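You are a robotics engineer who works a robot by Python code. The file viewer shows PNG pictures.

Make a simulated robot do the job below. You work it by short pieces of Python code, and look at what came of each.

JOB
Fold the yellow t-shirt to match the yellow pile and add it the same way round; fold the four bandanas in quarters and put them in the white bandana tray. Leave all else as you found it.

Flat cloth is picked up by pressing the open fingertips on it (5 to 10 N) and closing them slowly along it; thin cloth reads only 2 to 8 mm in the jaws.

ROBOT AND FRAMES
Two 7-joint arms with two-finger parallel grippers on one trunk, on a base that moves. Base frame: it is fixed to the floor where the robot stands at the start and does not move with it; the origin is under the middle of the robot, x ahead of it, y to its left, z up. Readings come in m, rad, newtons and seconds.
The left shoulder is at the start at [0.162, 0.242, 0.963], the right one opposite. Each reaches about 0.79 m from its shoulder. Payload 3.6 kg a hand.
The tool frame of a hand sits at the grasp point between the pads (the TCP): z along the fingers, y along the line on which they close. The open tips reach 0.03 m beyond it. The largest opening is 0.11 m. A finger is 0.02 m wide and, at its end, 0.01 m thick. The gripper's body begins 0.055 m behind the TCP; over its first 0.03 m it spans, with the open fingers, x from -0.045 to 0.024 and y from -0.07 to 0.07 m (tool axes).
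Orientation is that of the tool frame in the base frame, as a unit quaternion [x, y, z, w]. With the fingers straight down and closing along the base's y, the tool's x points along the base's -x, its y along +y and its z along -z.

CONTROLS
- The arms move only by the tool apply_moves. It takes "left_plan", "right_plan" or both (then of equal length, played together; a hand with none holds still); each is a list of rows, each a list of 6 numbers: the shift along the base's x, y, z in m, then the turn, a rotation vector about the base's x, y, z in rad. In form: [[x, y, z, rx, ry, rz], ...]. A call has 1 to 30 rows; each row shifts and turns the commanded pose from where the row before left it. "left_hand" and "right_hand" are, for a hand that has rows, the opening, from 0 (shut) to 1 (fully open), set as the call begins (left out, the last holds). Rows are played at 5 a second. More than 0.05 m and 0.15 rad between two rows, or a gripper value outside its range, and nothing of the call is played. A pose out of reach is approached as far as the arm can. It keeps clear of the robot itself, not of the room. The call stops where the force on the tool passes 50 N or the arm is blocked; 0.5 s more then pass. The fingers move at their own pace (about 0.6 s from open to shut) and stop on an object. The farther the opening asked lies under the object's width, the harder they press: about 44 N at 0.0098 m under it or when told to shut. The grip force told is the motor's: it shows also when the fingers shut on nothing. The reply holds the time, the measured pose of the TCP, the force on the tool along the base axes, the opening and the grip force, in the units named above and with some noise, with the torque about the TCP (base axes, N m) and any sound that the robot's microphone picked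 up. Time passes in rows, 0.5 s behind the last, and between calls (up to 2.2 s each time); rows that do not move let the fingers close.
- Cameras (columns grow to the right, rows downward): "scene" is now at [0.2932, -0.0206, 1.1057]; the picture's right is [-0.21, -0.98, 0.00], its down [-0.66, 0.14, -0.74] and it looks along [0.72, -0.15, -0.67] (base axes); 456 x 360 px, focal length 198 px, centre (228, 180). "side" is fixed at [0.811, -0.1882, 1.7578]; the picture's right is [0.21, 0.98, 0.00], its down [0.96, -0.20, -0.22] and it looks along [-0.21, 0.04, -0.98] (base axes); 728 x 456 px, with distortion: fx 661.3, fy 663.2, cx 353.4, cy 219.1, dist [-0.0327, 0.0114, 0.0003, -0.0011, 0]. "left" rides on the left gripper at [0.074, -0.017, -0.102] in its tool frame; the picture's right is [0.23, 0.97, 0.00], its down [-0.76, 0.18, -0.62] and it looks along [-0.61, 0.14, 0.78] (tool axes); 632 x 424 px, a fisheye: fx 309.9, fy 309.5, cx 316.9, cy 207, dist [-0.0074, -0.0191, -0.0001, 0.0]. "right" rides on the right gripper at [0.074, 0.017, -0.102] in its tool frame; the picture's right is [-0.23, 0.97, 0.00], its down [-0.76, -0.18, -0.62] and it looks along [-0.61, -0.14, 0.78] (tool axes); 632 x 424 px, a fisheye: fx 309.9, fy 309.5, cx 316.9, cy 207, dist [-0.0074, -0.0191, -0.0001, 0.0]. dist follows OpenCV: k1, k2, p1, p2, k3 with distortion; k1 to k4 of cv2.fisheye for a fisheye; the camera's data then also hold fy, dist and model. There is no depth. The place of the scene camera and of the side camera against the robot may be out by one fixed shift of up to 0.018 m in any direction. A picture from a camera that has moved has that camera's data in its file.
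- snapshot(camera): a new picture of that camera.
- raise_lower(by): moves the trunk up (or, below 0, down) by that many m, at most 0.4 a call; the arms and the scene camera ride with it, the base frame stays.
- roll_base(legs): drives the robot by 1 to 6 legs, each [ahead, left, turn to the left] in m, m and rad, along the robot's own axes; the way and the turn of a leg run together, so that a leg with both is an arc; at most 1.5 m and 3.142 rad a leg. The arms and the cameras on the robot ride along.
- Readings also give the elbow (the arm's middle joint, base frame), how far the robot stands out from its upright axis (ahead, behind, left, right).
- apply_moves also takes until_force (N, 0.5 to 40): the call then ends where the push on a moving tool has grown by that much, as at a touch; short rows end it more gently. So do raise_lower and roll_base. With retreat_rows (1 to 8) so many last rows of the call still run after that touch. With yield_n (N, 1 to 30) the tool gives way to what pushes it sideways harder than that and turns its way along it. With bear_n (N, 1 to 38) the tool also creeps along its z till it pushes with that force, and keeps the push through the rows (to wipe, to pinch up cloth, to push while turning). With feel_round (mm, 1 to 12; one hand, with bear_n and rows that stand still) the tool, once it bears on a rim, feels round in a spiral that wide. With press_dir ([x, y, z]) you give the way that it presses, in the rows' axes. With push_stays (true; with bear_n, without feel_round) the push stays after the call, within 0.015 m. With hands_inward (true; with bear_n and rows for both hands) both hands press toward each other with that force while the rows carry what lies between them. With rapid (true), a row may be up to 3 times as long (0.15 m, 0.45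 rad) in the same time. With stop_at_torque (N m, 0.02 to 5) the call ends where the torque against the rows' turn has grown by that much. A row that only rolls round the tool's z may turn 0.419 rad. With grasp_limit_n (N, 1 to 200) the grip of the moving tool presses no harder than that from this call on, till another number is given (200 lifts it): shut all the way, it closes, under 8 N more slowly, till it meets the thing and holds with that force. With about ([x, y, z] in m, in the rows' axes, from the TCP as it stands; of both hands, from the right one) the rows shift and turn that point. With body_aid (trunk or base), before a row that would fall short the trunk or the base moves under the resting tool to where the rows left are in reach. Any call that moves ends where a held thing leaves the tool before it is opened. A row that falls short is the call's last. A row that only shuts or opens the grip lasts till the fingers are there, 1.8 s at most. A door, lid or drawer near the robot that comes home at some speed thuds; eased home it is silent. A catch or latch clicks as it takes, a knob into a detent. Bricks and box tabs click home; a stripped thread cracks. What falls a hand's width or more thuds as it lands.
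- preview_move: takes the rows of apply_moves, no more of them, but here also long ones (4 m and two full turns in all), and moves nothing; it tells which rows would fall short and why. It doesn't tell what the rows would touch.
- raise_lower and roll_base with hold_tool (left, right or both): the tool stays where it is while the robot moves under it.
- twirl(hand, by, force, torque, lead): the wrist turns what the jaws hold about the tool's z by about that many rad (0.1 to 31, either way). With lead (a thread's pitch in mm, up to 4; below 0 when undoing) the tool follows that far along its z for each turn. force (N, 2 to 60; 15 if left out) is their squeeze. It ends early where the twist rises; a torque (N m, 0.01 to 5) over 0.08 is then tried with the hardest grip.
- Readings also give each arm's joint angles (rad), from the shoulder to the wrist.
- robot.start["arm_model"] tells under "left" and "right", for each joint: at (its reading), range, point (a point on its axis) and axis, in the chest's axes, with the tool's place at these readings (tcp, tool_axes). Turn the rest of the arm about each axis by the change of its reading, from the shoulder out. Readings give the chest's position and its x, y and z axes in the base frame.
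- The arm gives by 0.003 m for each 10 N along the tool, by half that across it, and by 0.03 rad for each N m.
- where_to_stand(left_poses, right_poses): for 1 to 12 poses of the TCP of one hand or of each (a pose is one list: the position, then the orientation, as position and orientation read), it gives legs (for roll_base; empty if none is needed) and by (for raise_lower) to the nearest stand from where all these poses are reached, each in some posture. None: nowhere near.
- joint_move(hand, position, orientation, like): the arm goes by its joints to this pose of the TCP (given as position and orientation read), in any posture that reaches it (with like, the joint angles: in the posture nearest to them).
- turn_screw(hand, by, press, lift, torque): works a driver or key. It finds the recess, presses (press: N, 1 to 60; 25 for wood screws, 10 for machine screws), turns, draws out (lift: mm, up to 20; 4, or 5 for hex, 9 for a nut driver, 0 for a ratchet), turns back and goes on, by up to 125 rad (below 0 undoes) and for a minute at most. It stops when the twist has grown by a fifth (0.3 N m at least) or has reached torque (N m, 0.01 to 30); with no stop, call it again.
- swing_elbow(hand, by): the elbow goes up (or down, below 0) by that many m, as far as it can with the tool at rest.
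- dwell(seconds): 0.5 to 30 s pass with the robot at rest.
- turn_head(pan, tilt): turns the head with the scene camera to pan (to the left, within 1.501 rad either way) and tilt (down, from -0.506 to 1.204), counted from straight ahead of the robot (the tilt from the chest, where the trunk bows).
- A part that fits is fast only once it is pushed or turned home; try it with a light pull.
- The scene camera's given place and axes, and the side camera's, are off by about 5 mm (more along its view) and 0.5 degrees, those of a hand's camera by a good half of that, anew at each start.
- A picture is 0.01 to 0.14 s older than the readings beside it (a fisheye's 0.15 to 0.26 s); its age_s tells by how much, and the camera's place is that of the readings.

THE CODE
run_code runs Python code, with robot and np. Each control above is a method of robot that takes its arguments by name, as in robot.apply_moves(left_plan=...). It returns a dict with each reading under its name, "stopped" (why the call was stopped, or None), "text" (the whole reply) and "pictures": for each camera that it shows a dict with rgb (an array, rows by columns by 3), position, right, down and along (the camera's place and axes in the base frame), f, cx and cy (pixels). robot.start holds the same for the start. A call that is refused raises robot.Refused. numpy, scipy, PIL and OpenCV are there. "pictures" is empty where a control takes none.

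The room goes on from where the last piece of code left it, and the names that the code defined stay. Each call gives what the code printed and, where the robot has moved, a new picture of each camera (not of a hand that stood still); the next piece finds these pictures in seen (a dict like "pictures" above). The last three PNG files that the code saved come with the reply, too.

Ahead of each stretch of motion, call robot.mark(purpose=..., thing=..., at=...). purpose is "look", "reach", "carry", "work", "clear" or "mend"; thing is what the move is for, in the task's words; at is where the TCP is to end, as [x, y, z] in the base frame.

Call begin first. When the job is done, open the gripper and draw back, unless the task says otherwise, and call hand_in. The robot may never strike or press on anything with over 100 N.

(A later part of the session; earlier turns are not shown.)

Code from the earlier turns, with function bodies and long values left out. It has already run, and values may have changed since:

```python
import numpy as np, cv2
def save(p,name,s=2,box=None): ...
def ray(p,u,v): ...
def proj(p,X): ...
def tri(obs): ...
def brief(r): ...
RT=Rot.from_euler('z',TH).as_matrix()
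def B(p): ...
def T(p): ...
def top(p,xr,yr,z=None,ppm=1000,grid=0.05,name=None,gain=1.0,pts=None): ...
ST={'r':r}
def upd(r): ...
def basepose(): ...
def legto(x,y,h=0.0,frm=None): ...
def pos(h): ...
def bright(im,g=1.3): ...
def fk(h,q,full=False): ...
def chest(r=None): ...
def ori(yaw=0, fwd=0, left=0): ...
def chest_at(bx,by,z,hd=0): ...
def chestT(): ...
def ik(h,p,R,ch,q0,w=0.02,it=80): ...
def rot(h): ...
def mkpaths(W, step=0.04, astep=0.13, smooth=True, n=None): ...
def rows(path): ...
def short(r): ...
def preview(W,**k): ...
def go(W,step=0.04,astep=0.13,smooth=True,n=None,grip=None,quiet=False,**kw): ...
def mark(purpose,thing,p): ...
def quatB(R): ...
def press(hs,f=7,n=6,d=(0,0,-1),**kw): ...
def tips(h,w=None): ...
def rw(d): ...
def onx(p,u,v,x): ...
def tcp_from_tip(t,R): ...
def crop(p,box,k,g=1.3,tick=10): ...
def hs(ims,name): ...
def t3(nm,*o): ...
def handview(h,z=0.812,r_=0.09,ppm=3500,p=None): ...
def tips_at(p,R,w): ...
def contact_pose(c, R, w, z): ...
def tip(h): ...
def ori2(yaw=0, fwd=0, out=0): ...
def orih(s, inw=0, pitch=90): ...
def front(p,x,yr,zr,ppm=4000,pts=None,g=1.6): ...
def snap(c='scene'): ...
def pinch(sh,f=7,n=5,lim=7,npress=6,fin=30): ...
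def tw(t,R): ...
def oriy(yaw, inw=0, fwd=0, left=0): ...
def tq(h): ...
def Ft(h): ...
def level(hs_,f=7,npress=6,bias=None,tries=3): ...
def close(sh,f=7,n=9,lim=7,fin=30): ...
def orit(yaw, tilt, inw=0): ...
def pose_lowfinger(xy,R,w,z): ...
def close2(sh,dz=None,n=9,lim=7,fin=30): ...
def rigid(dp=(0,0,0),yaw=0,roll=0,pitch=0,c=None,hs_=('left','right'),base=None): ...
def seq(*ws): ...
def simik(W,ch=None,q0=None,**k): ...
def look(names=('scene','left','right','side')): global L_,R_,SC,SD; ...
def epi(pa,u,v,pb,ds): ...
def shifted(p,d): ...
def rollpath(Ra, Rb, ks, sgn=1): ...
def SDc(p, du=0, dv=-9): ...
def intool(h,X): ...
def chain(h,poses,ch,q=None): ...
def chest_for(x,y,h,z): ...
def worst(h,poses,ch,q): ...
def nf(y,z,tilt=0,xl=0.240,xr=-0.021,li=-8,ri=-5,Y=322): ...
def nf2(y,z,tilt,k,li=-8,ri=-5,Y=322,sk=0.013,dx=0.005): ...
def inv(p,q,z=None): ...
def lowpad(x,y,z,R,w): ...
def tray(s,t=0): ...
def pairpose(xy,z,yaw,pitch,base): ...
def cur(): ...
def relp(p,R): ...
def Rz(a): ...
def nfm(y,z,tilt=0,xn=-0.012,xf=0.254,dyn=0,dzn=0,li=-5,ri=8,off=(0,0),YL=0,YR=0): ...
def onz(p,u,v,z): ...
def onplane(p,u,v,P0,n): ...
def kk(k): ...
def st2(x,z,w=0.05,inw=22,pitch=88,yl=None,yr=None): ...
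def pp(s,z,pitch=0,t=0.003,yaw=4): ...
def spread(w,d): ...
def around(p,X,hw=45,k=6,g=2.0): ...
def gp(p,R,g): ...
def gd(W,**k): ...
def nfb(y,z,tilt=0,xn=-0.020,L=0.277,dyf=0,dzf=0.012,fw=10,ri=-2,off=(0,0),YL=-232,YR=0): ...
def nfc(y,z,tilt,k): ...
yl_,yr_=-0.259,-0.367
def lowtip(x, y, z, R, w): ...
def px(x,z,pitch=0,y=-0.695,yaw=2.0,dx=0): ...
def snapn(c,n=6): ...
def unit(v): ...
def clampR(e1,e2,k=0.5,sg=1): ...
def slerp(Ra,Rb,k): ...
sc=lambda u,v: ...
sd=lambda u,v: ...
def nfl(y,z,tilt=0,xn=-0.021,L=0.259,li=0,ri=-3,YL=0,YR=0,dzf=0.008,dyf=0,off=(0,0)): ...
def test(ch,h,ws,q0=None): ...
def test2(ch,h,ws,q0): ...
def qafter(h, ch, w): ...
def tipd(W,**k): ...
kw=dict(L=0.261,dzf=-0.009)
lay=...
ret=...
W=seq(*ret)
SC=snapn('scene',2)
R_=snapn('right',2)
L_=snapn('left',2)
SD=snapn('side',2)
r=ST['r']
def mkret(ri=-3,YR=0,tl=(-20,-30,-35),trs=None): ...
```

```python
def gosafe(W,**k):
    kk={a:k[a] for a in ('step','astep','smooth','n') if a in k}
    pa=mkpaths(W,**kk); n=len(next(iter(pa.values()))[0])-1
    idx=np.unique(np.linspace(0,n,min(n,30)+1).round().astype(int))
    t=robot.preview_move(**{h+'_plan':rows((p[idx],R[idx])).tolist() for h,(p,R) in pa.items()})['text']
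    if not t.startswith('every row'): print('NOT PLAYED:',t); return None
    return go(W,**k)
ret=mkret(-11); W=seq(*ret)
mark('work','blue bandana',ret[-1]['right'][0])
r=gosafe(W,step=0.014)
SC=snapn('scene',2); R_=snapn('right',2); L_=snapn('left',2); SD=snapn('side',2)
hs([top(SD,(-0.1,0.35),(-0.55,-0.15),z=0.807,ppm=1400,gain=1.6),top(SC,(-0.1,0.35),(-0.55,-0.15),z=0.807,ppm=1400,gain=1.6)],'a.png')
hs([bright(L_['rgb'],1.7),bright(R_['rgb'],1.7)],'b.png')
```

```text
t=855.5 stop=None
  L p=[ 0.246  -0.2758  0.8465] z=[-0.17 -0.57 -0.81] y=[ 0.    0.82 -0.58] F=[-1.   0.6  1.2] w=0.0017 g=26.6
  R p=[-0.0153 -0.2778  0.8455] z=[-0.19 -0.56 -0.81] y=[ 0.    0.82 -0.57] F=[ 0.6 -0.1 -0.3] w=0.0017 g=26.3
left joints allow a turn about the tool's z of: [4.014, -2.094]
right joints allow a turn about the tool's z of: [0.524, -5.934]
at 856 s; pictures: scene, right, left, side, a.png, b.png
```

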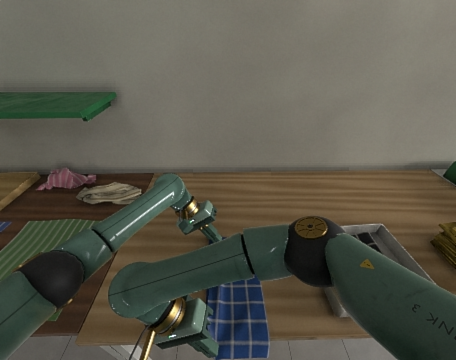

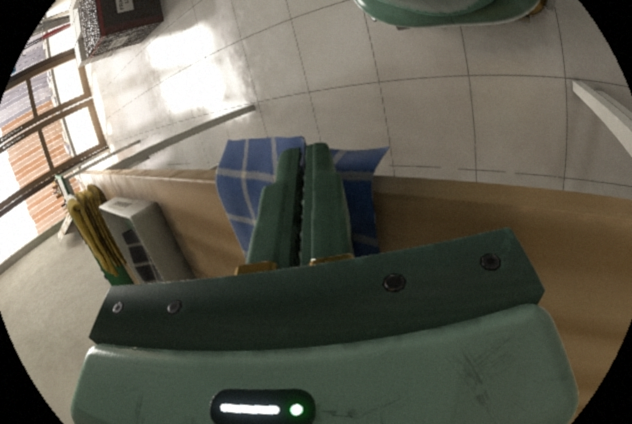

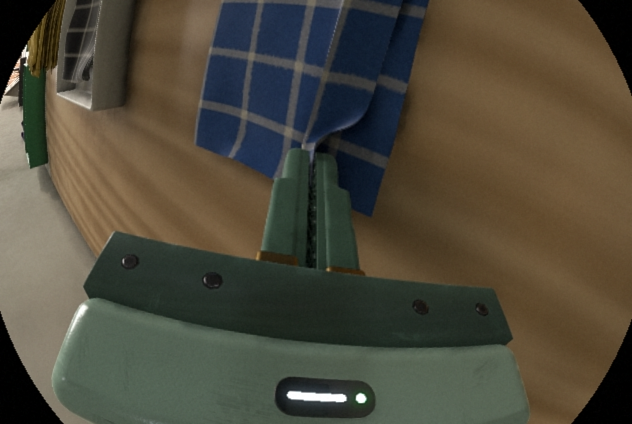

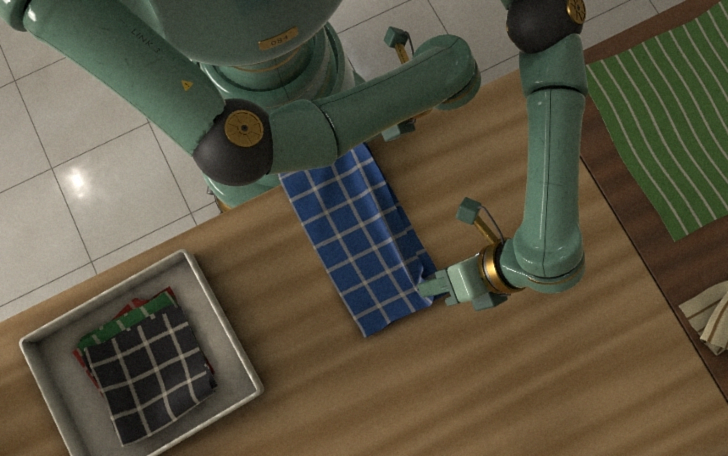

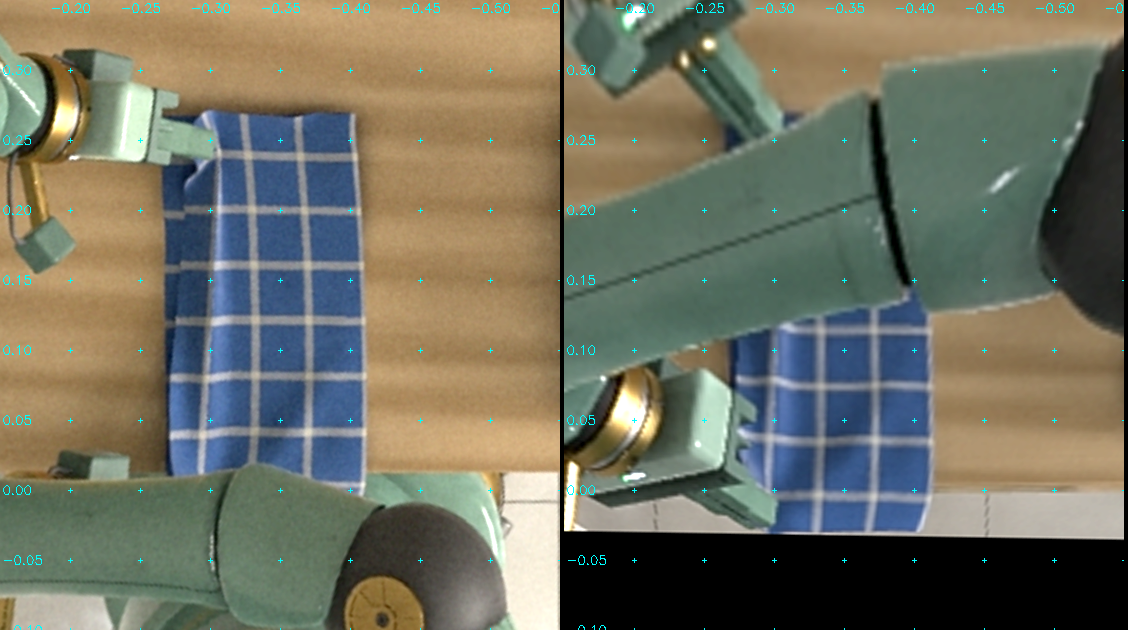

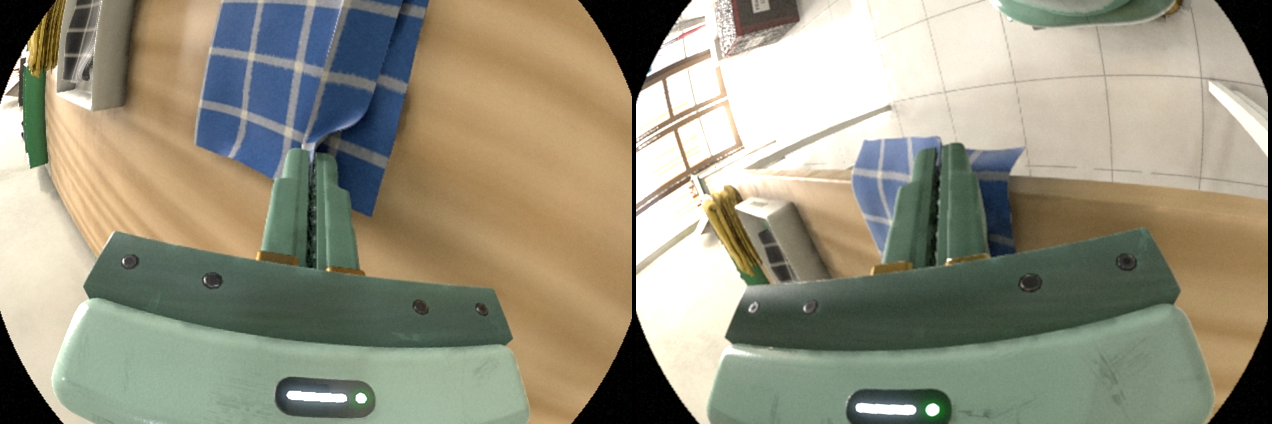

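```python
print(yl_,yr_)
c=cur()
w0={'left':(c['left'][0]+np.array([-0.001,0.007,0]),c['left'][1]),'right':(c['right'][0]+np.array([0,0.001,0]),c['right'][1])}
w1={h:(p-0.028*R[:,2]+np.array([0,0.006,0]),R) for h,(p,R) in w0.items()}
w2={'left':tw((0.225,-0.245,0.90),oriy(-15,0,5,-22)),'right':tw((0.005,-0.285,0.90),oriy(15,-10,5,-20))}
w3={'left':tw((0.16,-0.245,0.94),oriy(-55,10,25,0)),'right':tw((0.09,-0.43,0.94),oriy(55,8,22,0))}
W=seq(w0,w1,w2,w3); preview(W,step=0.025)
```

```text
-0.259 -0.367
rows 13 every row is in reach
at 856 s; pictures: scene, side
```

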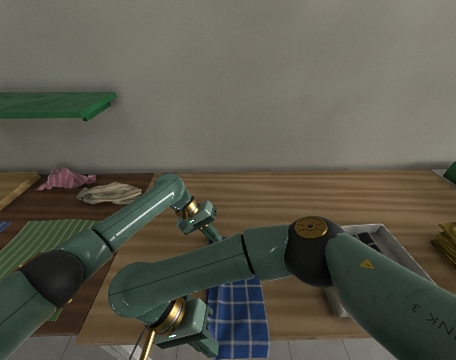

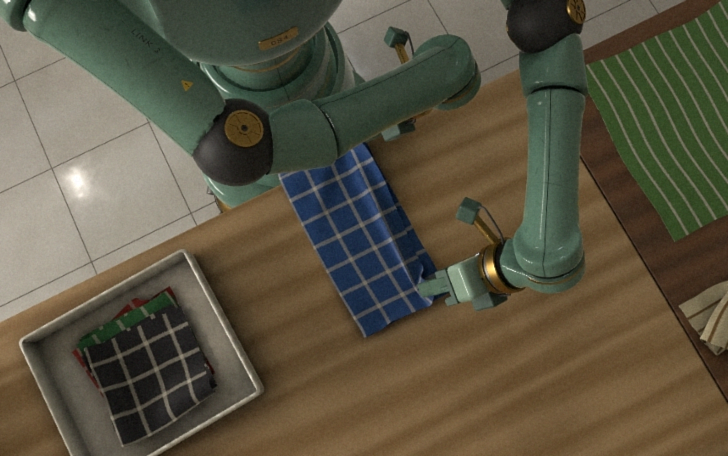

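```python
mark('work','blue bandana',w0['left'][0])
r=go(seq(w0),step=0.005,quiet=True)
mark('clear','blue bandana',w3['right'][0])
r=upd(robot.apply_moves(left_plan=[[0]*6],right_plan=[[0]*6],left_hand=0.02/0.11,right_hand=0.02/0.11))
r=gosafe(seq(w1,w2,w3),step=0.02,astep=0.12)
SC=snapn('scene',2); R_=snapn('right',2); L_=snapn('left',2); SD=snapn('side',2)
hs([top(SD,(-0.1,0.35),(-0.55,-0.15),z=0.807,ppm=1400,gain=1.6),top(SC,(-0.1,0.35),(-0.55,-0.15),z=0.807,ppm=1400,gain=1.6)],'a.png')
hs([bright(L_['rgb'],1.7),bright(R_['rgb'],1.7)],'b.png')
```

```text
t=861.3 stop=None
  L p=[ 0.1446 -0.2407  0.9656] z=[ 0.51 -0.14 -0.85] y=[0.74 0.58 0.35] F=[ 0.4  1.  -0.1] w=0.0197 g=0.0
  R p=[ 0.0764 -0.4333  0.9661] z=[ 0.44  0.11 -0.89] y=[-0.76  0.57 -0.31] F=[-0.9  0.1 -0.2] w=0.0197 g=0.0
left joints allow a turn about the tool's z of: [4.189, -1.92]
right joints allow a turn about the tool's z of: [1.571, -4.363]
at 861 s; pictures: scene, right, left, side, a.png, b.png
```

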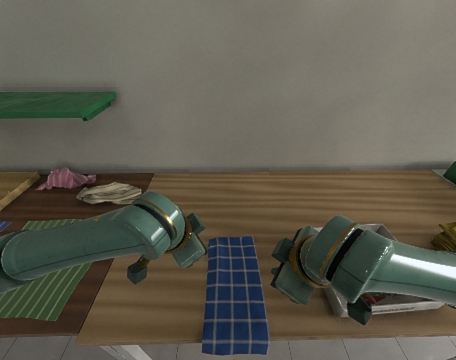

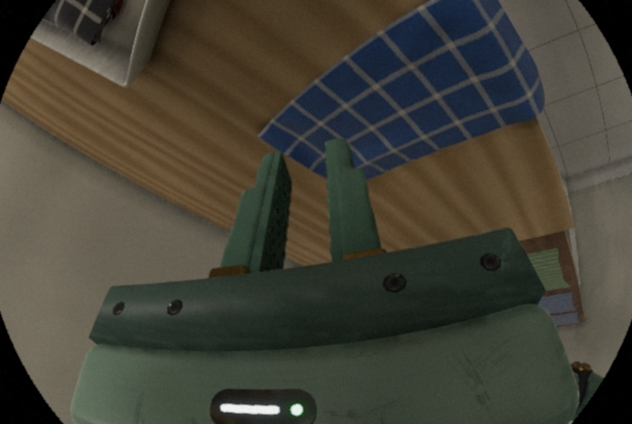

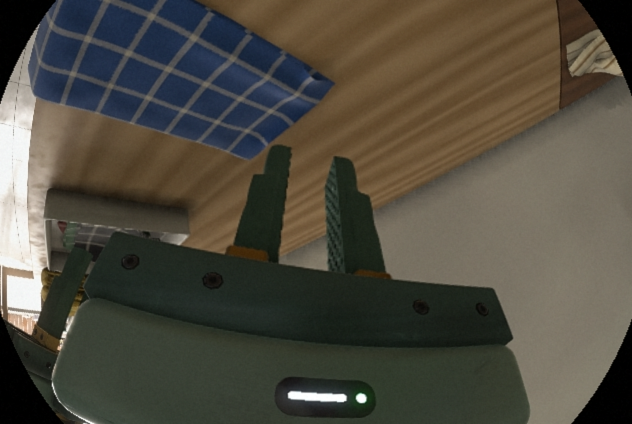

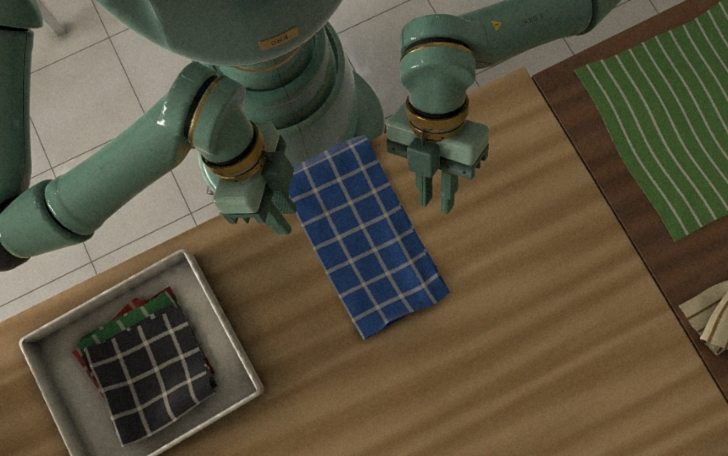

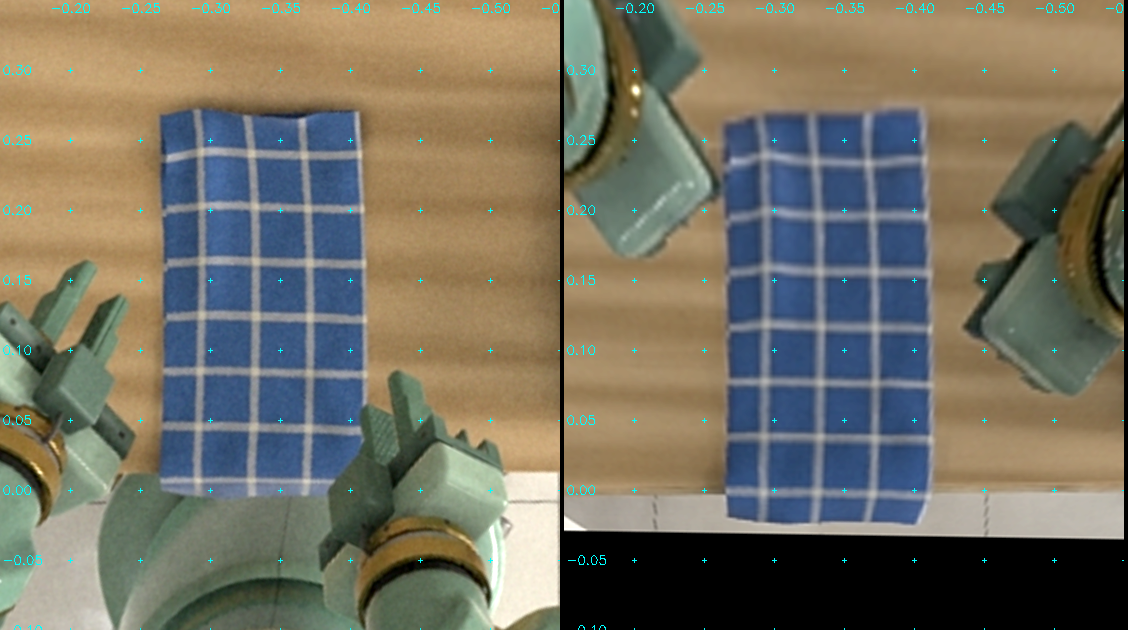

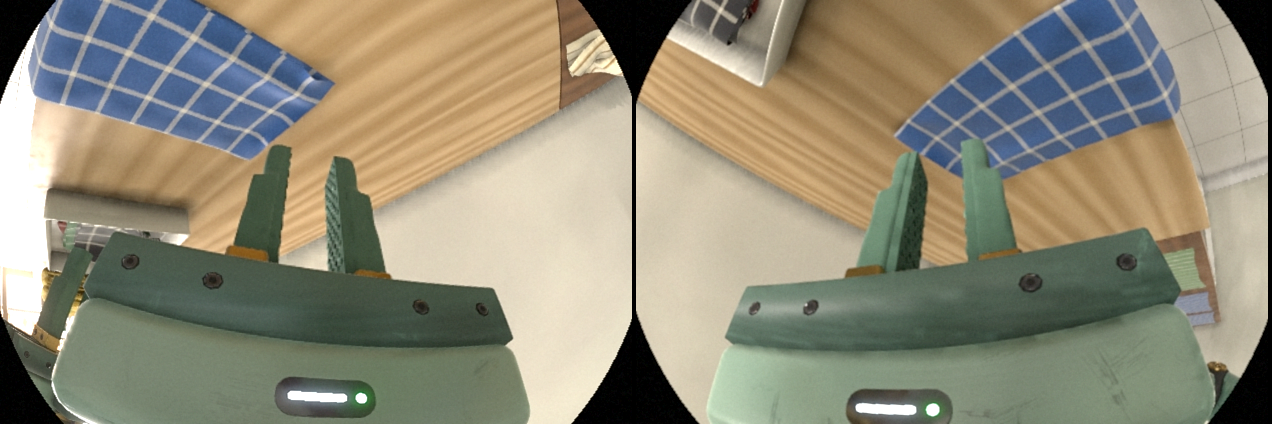

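```python
yl_,yr_=-0.285,-0.393
mark('reach','blue bandana near end',st2(-0.05,0.791)['right'][0])
r=upd(robot.roll_base(legs=[legto(-0.437,-0.339,0.0)])); print(basepose(),tip('left'),tip('right'))
W=seq(st2(-0.04,0.875,inw=18,pitch=58,yl=-0.27,yr=-0.41),st2(-0.058,0.815,inw=22,pitch=80),st2(-0.048,0.791))
r=gosafe(W,step=0.025,astep=0.12,grip={'left':0.05,'right':0.05})
if r:
    print(T(r['left_elbow']),T(r['right_elbow']))
    SC=snapn('scene',2); R_=snapn('right',3); L_=snapn('left',3); SD=snapn('side',2)
    hs([crop(L_,(180,40,460,260),3,1.8,20),crop(R_,(170,40,450,260),3,1.8,20)],'a.png')
```

```text
[-0.4368 -0.3389 -0.0007] [ 0.0395 -0.2501  0.9408] [-0.0279 -0.4361  0.9402]
t=866.3 stop=None
  L p=[-0.0741 -0.2739  0.7918] z=[ 0.93 -0.38 -0.03] y=[0.04 0.   1.  ] F=[-0.3  1.5  0.3] w=0.0499 g=0.1
  R p=[-0.0736 -0.4041  0.7913] z=[ 0.93  0.38 -0.04] y=[-0.04  0.   -1.  ] F=[-1.   0.2 -0.3] w=0.0499 g=0.1
left joints allow a turn about the tool's z of: [4.538, -2.269]
right joints allow a turn about the tool's z of: [2.269, -4.538]
[-0.1972  0.0353  0.955 ] [-0.2186 -0.7222  0.9469]
at 866 s; pictures: scene, right, left, side, a.png
```

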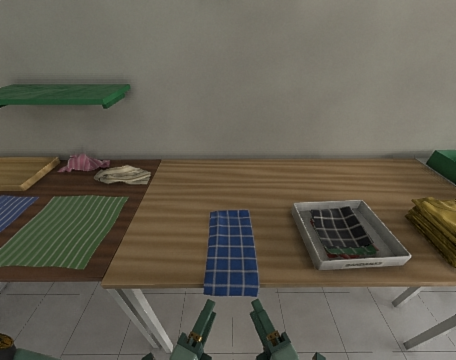

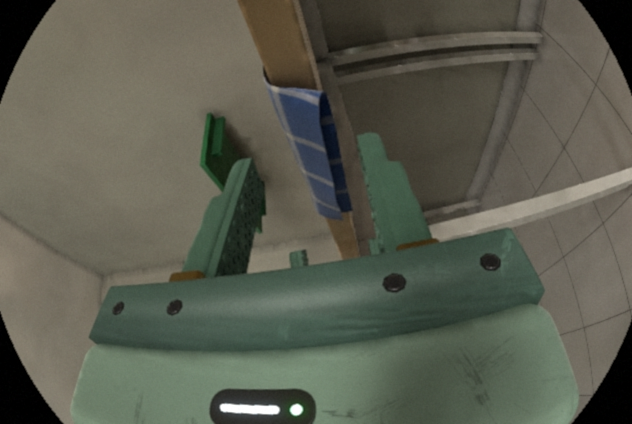

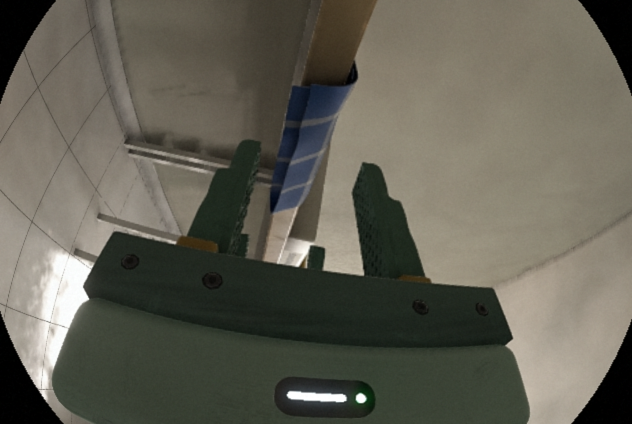

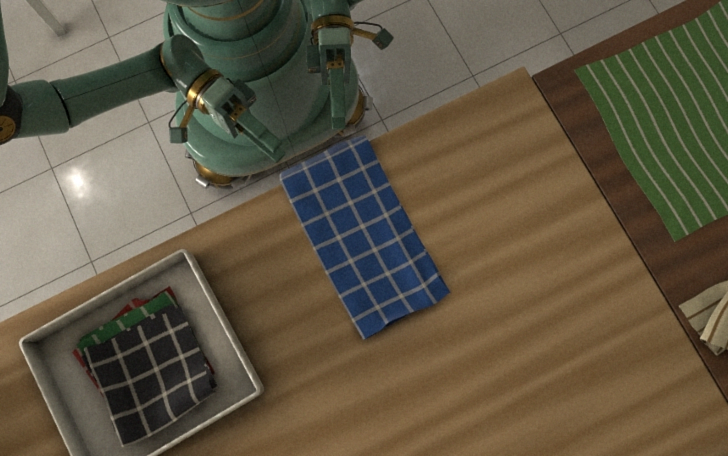

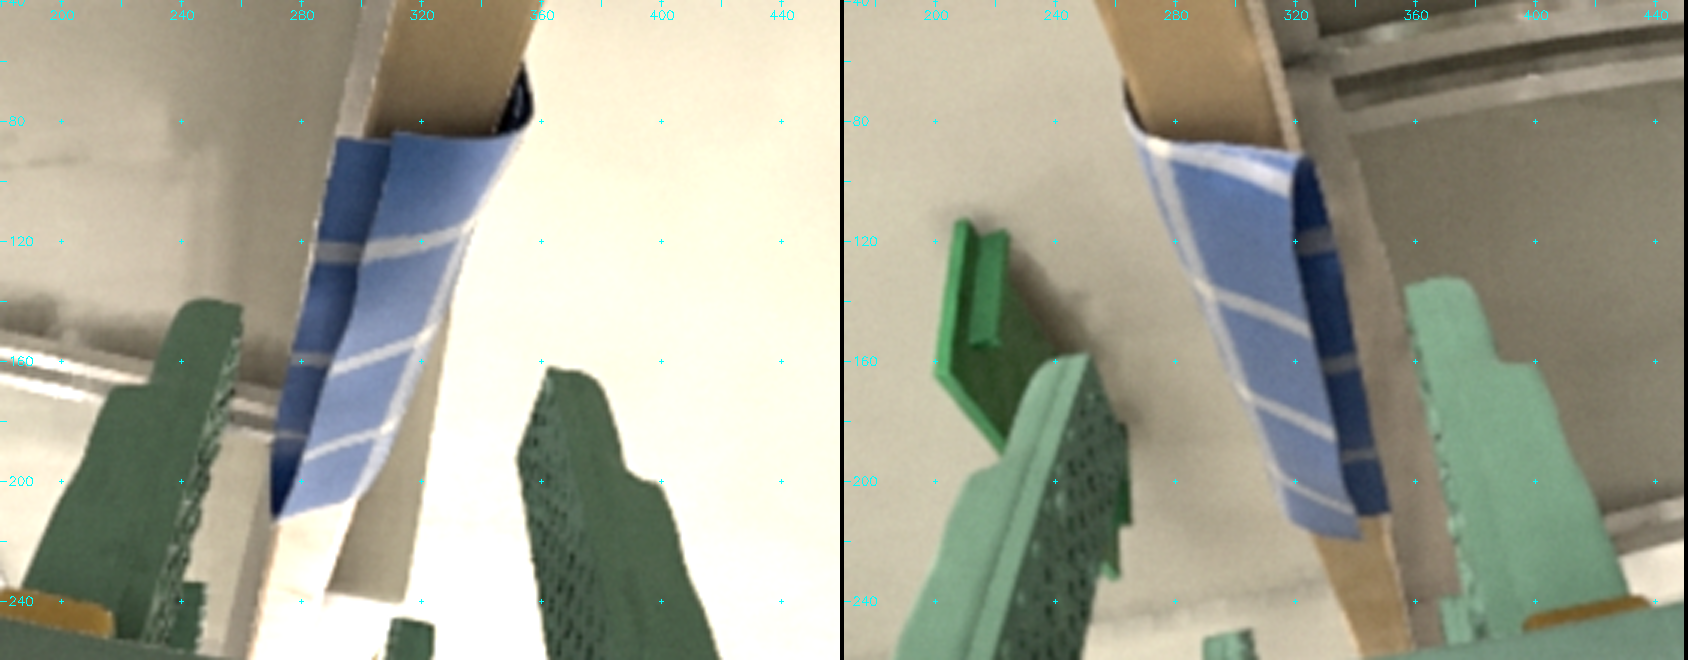

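```python
t3('lower layer L corner',(L_,292,86),(R_,351,211))
t3('upper layer L corner',(L_,310.5,84),(R_,341.5,219))
t3('fold end',(L_,272,212),(R_,324,92))
t3('lower l1',(L_,284.5,123),(R_,347,191)); t3('lower l2',(L_,277.5,158.5),(R_,339.5,160)); t3('lower l3',(L_,272,185),(R_,332,119))
t3('upper l1',(L_,300,126),(R_,338,210)); t3('upper l2',(L_,290,163),(R_,333,186)); t3('upper l3',(L_,280,193),(R_,324,150))
for nm,p,uvs in (('L',L_,[(305,60),(350,66),(358,40),(309,40)]),('R',R_,[(254,40),(263,68),(302,40),(314,80)])):
    for uv in uvs:
        o,d=ray(p,*uv); o=T(o); d=RT.T@d; s=(0.0035-o[0])/d[0]; print(nm,uv,(o+s*d).round(4))
print(tips('left').round(4)); print(tips('right').round(4))
```

```text
lower layer L corner [-0.0111 -0.2702  0.7763] [0.0006, 0.0006]
upper layer L corner [-0.0137 -0.2642  0.7858] [0.001, 0.001]
fold end [-0.0139 -0.4078  0.7765] [0.0022, 0.0022]
lower l1 [-0.0093 -0.3011  0.7758] [0.0003, 0.0003]
lower l2 [-0.0072 -0.3398  0.7755] [0.0004, 0.0004]
lower l3 [-0.0051 -0.3784  0.7742] [0.0002, 0.0002]
upper l1 [-0.0188 -0.291   0.7858] [0.0009, 0.0009]
upper l2 [-0.0186 -0.3267  0.7845] [0.0001, 0.0001]
upper l3 [-0.0181 -0.3669  0.7826] [0.0005, 0.0005]
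L (305, 60) [ 0.0035 -0.2617  0.7788]
L (350, 66) [ 0.0035 -0.2582  0.803 ]
L (358, 40) [ 0.0035 -0.2409  0.8023]
L (309, 40) [ 0.0035 -0.2484  0.7784]
R (254, 40) [ 0.0035 -0.4399  0.8013]
R (263, 68) [ 0.0035 -0.4214  0.8027]
R (302, 40) [ 0.0035 -0.4318  0.7784]
R (314, 80) [ 0.0035 -0.4041  0.7784]
[[-0.0491 -0.2944  0.8159]
 [-0.0416 -0.2758  0.8156]
 [-0.0488 -0.2944  0.8259]
 [-0.0413 -0.2758  0.8256]
 [-0.0509 -0.2944  0.766 ]
 [-0.0434 -0.2759  0.7657]
 [-0.0513 -0.2944  0.756 ]
 [-0.0438 -0.2759  0.7557]]
[[-0.0506 -0.3834  0.7654]
 [-0.0431 -0.402   0.7651]
 [-0.051  -0.3834  0.7554]
 [-0.0435 -0.4019  0.7551]
 [-0.0485 -0.3836  0.8153]
 [-0.041  -0.4021  0.8149]
 [-0.0481 -0.3836  0.8253]
 [-0.0406 -0.4021  0.8249]]
at 866 s; pictures: none, as the robot has not moved
```

```python
yl_,yr_=-0.285,-0.395
RL_,RR_=orih(1,20,88),orih(-1,16,88)
def sc2(x,z,w,dl=0,dr=0): return {'left':lowtip(x+dl,yl_,z,RL_,w),'right':lowtip(x+dr,yr_,z,RR_,w)}
w=0.052
Wa=seq(sc2(-0.02,0.7655,w),sc2(0.006,0.767,w,dl=-0.003))
mark('reach','blue bandana near end',sc2(-0.012,0.803,0.0)['right'][0])
r=gosafe(Wa,step=0.012,grip={'left':w,'right':w},quiet=True)
if r:
    Wb=seq(sc2(0.0075,0.772,w,dl=-0.003),sc2(0.007,0.7766,w,dl=-0.003),sc2(0.002,0.777,w,dl=-0.002),sc2(-0.0015,0.7773,w,dl=-0.0005),sc2(-0.003,0.781,w),sc2(-0.0075,0.790,w))
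    r=go(Wb,step=0.003)
    R_=snapn('right',3); L_=snapn('left',3); SC=snap('scene')
    hs([crop(L_,(220,70,400,260),4,1.9,20),crop(R_,(220,70,400,260),4,1.9,20)],'a.png')
```

```text
t=871.1 stop=None
  L p=[-0.0349 -0.275   0.8173] z=[ 0.94 -0.34 -0.03] y=[ 0.03 -0.    1.  ] F=[-0.2  1.6  0.2] w=0.0528 g=0.1
  R p=[-0.0354 -0.4034  0.8167] z=[ 0.96  0.28 -0.03] y=[-0.03 -0.   -1.  ] F=[-0.8  0.  -1. ] w=0.0528 g=0.2
left joints allow a turn about the tool's z of: [4.538, -2.443]
right joints allow a turn about the tool's z of: [2.618, -4.712]
at 871 s; pictures: scene, right, left, side, a.png
```

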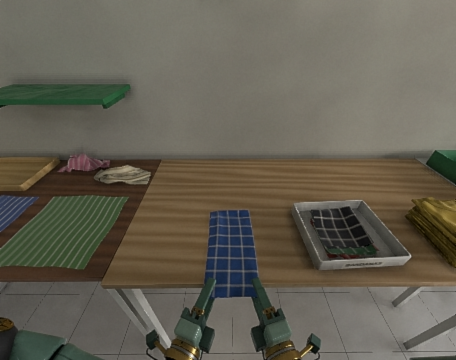

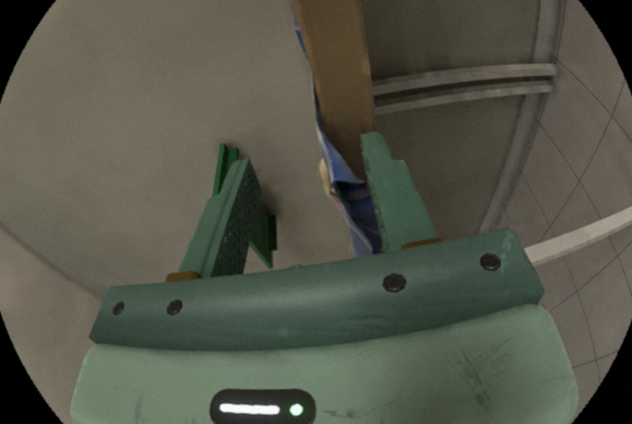

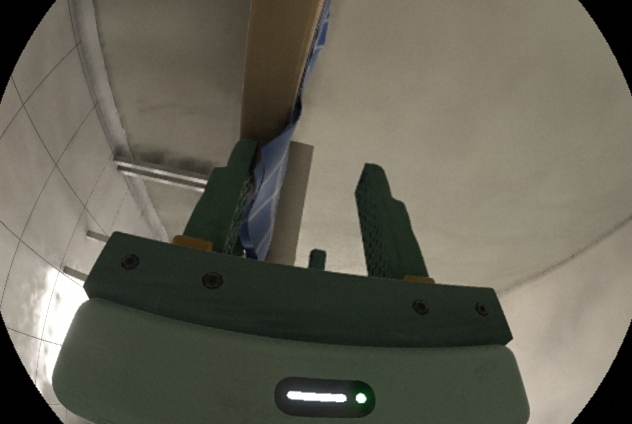

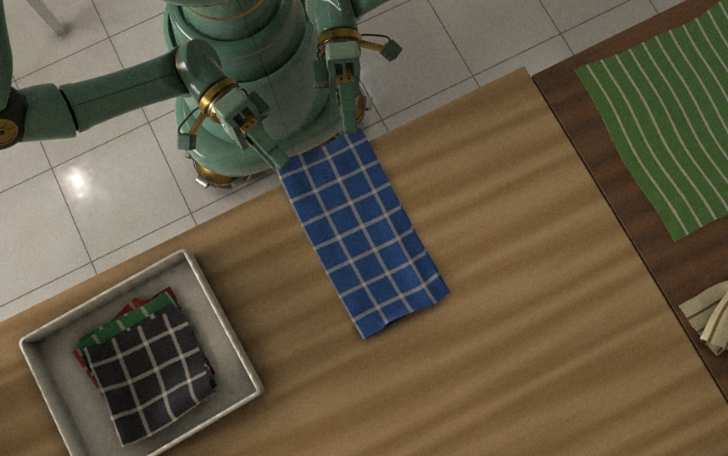

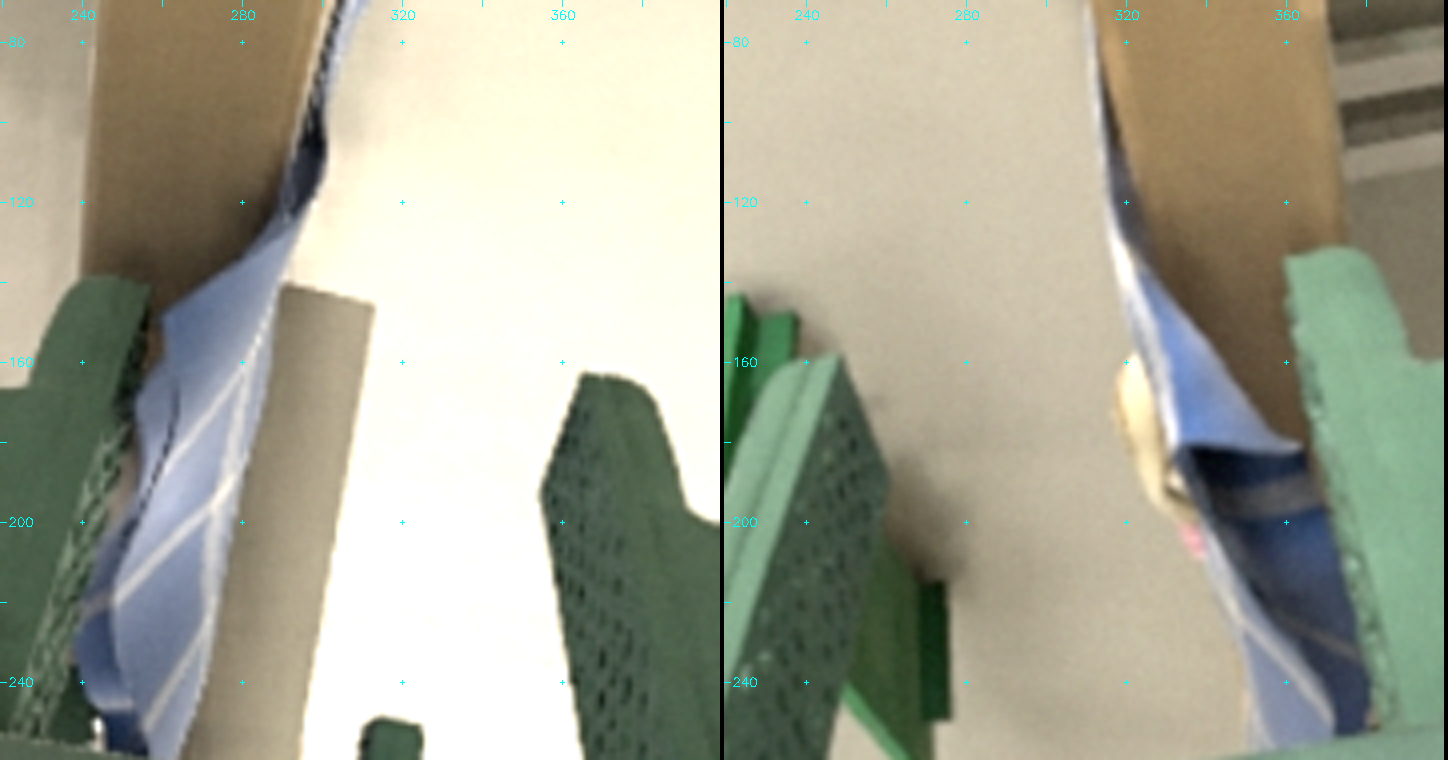

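```python
w=0.03
W=seq(sc2(-0.0095,0.8005,w))
print([ (W[h][0][0]-pos(h)).round(4) for h in W])
r=go(W,step=0.002,grip={'left':w,'right':w})
R_=snapn('right',3); L_=snapn('left',3); SC=snap('scene'); SD=snapn('side',3)
hs([crop(L_,(240,90,380,260),4,1.9,20),crop(R_,(240,90,380,260),4,1.9,20),crop(SD,(260,100,390,210),5,1.7,20)],'a.png')
```

```text
[array([-0.0022,  0.0002, -0.0008]), array([-0.0024,  0.0001, -0.0002])]
t=872.0 stop=None
  L p=[-0.0375 -0.2747  0.8162] z=[ 0.94 -0.35 -0.04] y=[0.04 0.   1.  ] F=[-0.2  1.6  0.4] w=0.0313 g=0.1
  R p=[-0.0374 -0.4033  0.8162] z=[ 0.96  0.28 -0.04] y=[-0.04 -0.   -1.  ] F=[-0.8  0.  -0.3] w=0.0319 g=0.0
left joints allow a turn about the tool's z of: [4.538, -2.443]
right joints allow a turn about the tool's z of: [2.618, -4.712]
at 872 s; pictures: scene, right, left, side, a.png
```

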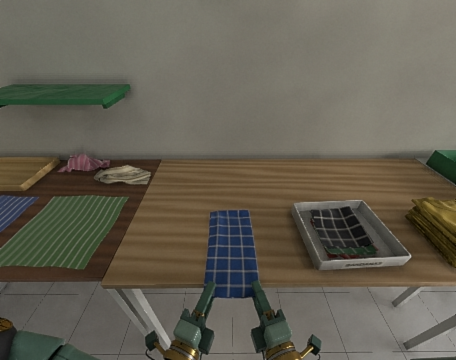

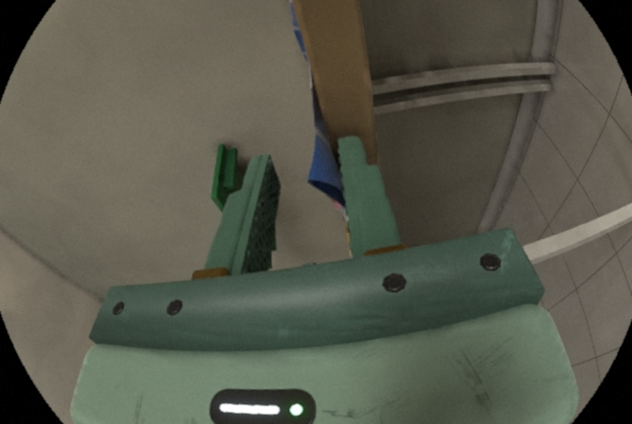

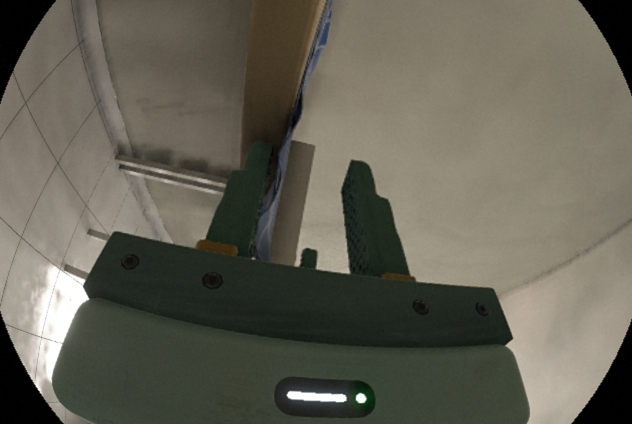

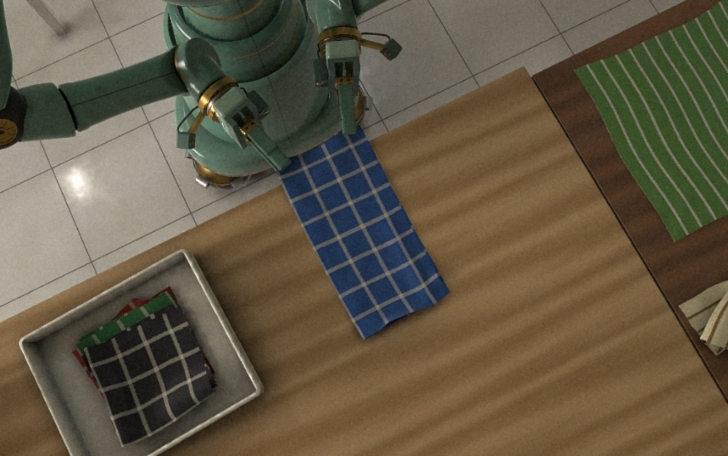

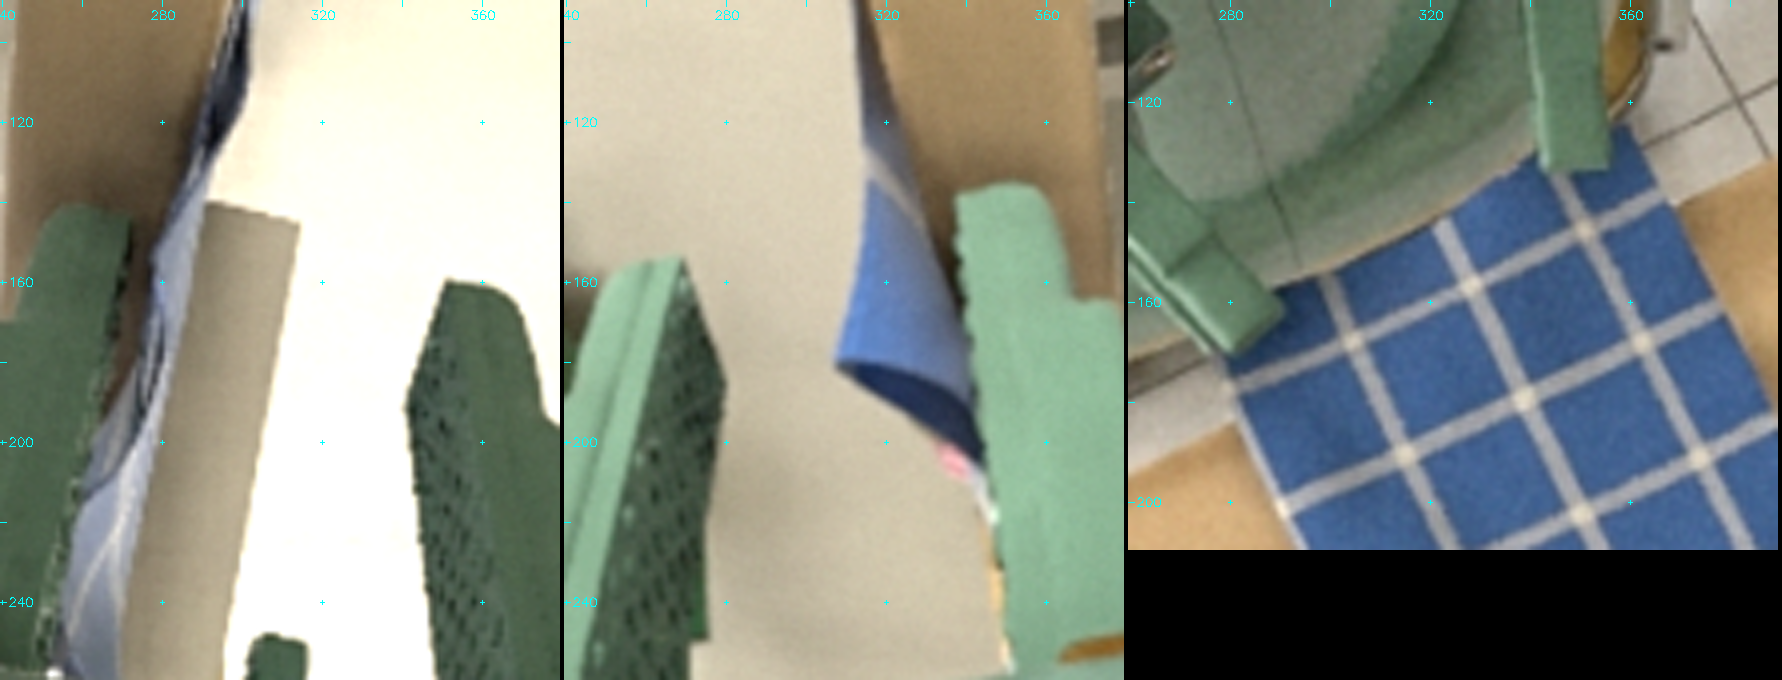

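```python
rr=[rw((0,0,-0.006)),rw((0,0,-0.003)),[0]*6]
r=upd(robot.apply_moves(left_plan=rr,right_plan=rr,left_hand=0,right_hand=0,grasp_limit_n=30)); short(r)
R_=snapn('right',3); L_=snapn('left',3); SD=snapn('side',3)
hs([crop(L_,(240,90,380,260),4,1.9,20),crop(R_,(240,90,380,260),4,1.9,20),crop(SD,(260,100,390,210),5,1.7,20)],'a.png')
b0=cur()
W=seq(rigid((0.012,0,0.045),pitch=-8,base=b0),rigid((0.06,0,0.15),pitch=-24,base=b0),rigid((0.12,0,0.27),pitch=-38,base=b0),rigid((0.15,0,0.375),pitch=-48,base=b0))
preview(W,step=0.025); print(tip('left'),tip('right'))
```

```text
t=873.1 stop=None
  L p=[-0.0374 -0.2747  0.8068] z=[ 0.94 -0.34 -0.04] y=[0.04 0.   1.  ] F=[-0.4  1.6  0.5] w=0.0023 g=39.8
  R p=[-0.0376 -0.4031  0.8072] z=[ 0.96  0.28 -0.04] y=[-0.04 -0.   -1.  ] F=[-0.9  0.1 -0.5] w=0.002 g=43.7
left joints allow a turn about the tool's z of: [4.538, -2.443]
right joints allow a turn about the tool's z of: [2.443, -4.712]
rows 18 every row is in reach
[-0.0093 -0.285   0.8057] [-0.0087 -0.3948  0.8061]
at 873 s; pictures: scene, right, left, side, a.png
```

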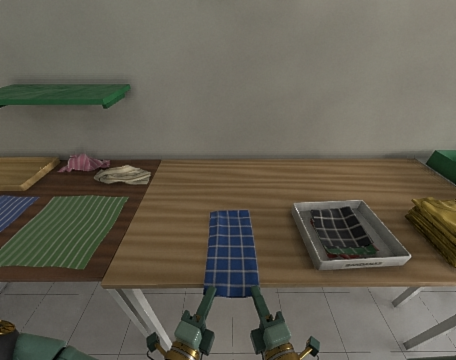

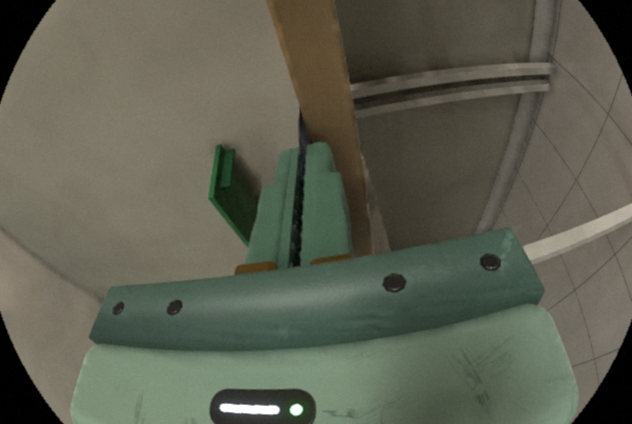

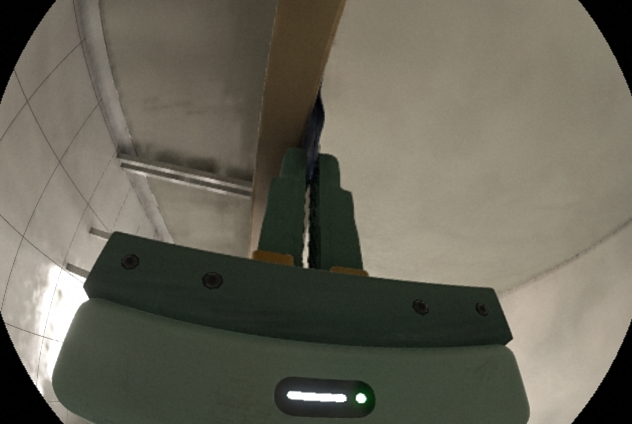

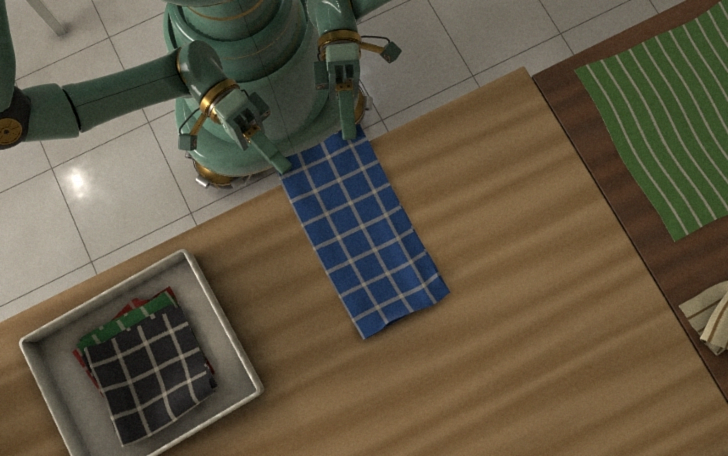

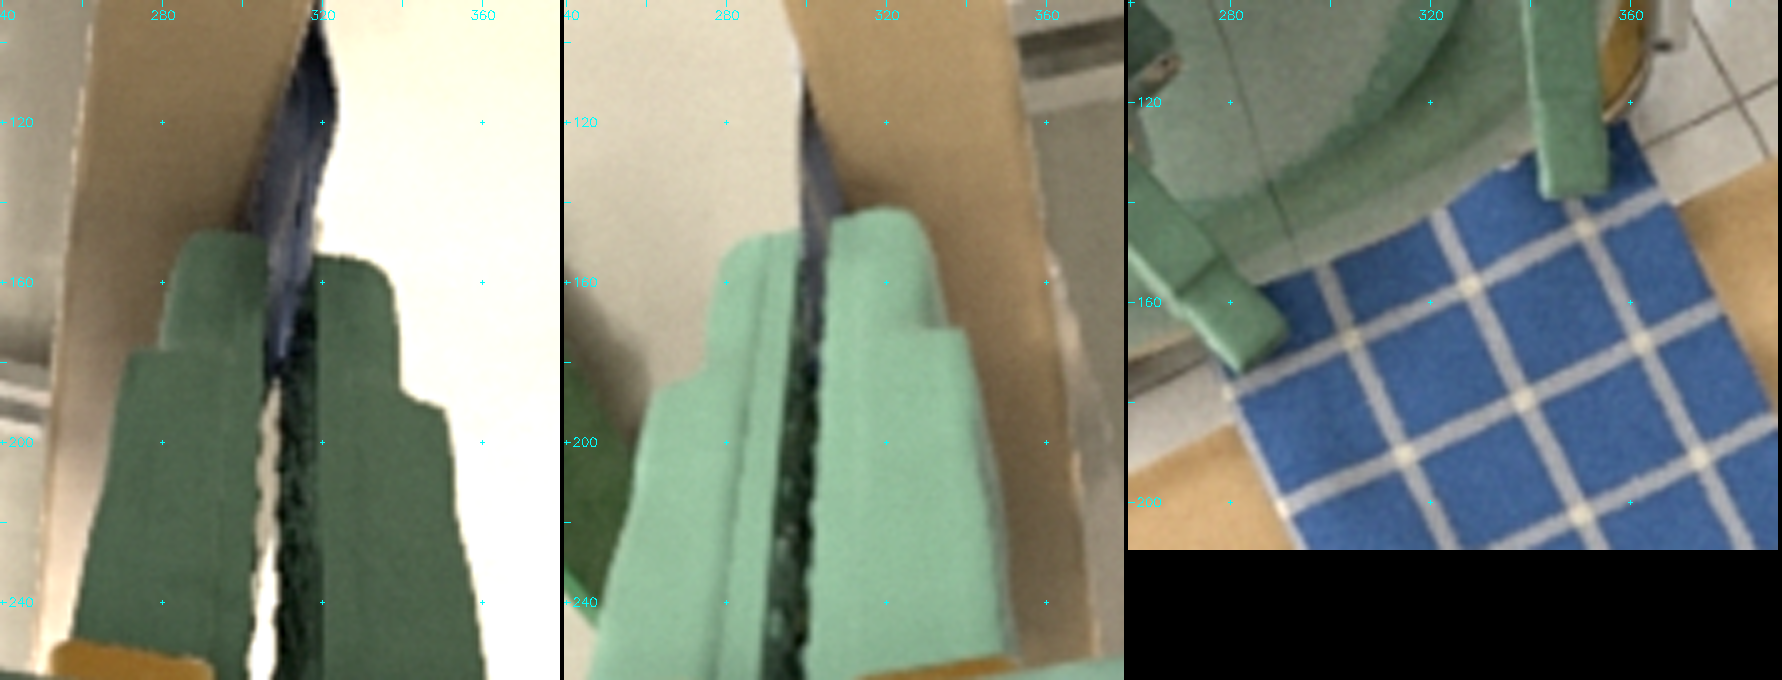

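```python
W=seq(rigid((0.012,0,0.045),pitch=-8,base=b0),rigid((0.065,0,0.15),pitch=-24,base=b0),rigid((0.13,0,0.265),pitch=-38,base=b0),rigid((0.135,0,0.38),pitch=-48,base=b0))
mark('carry','blue bandana',(0.185,-0.76,1.21))
r=gosafe(W,step=0.022)
if r and min(r['left_gripper_width'],r['right_gripper_width'])>0.001:
    SC=snapn('scene',2); L_=snapn('left',2); R_=snapn('right',2)
    hs([crop(SC,(170,90,300,290),4,1.9,20)],'a.png')
```

```text
t=877.6 stop=None
  L p=[ 0.1079 -0.2746  1.2086] z=[ 0.6  -0.34 -0.72] y=[ 0.77 -0.    0.64] F=[0.3 1.1 0.1] w=0.0023 g=26.6
  R p=[ 0.1072 -0.4027  1.2087] z=[ 0.62  0.28 -0.74] y=[-0.77 -0.   -0.64] F=[-0.3  0.1 -0.4] w=0.0023 g=26.6
left joints allow a turn about the tool's z of: [3.142, -2.967]
right joints allow a turn about the tool's z of: [2.793, -3.316]
at 879 s; pictures: scene, right, left, side, a.png
```

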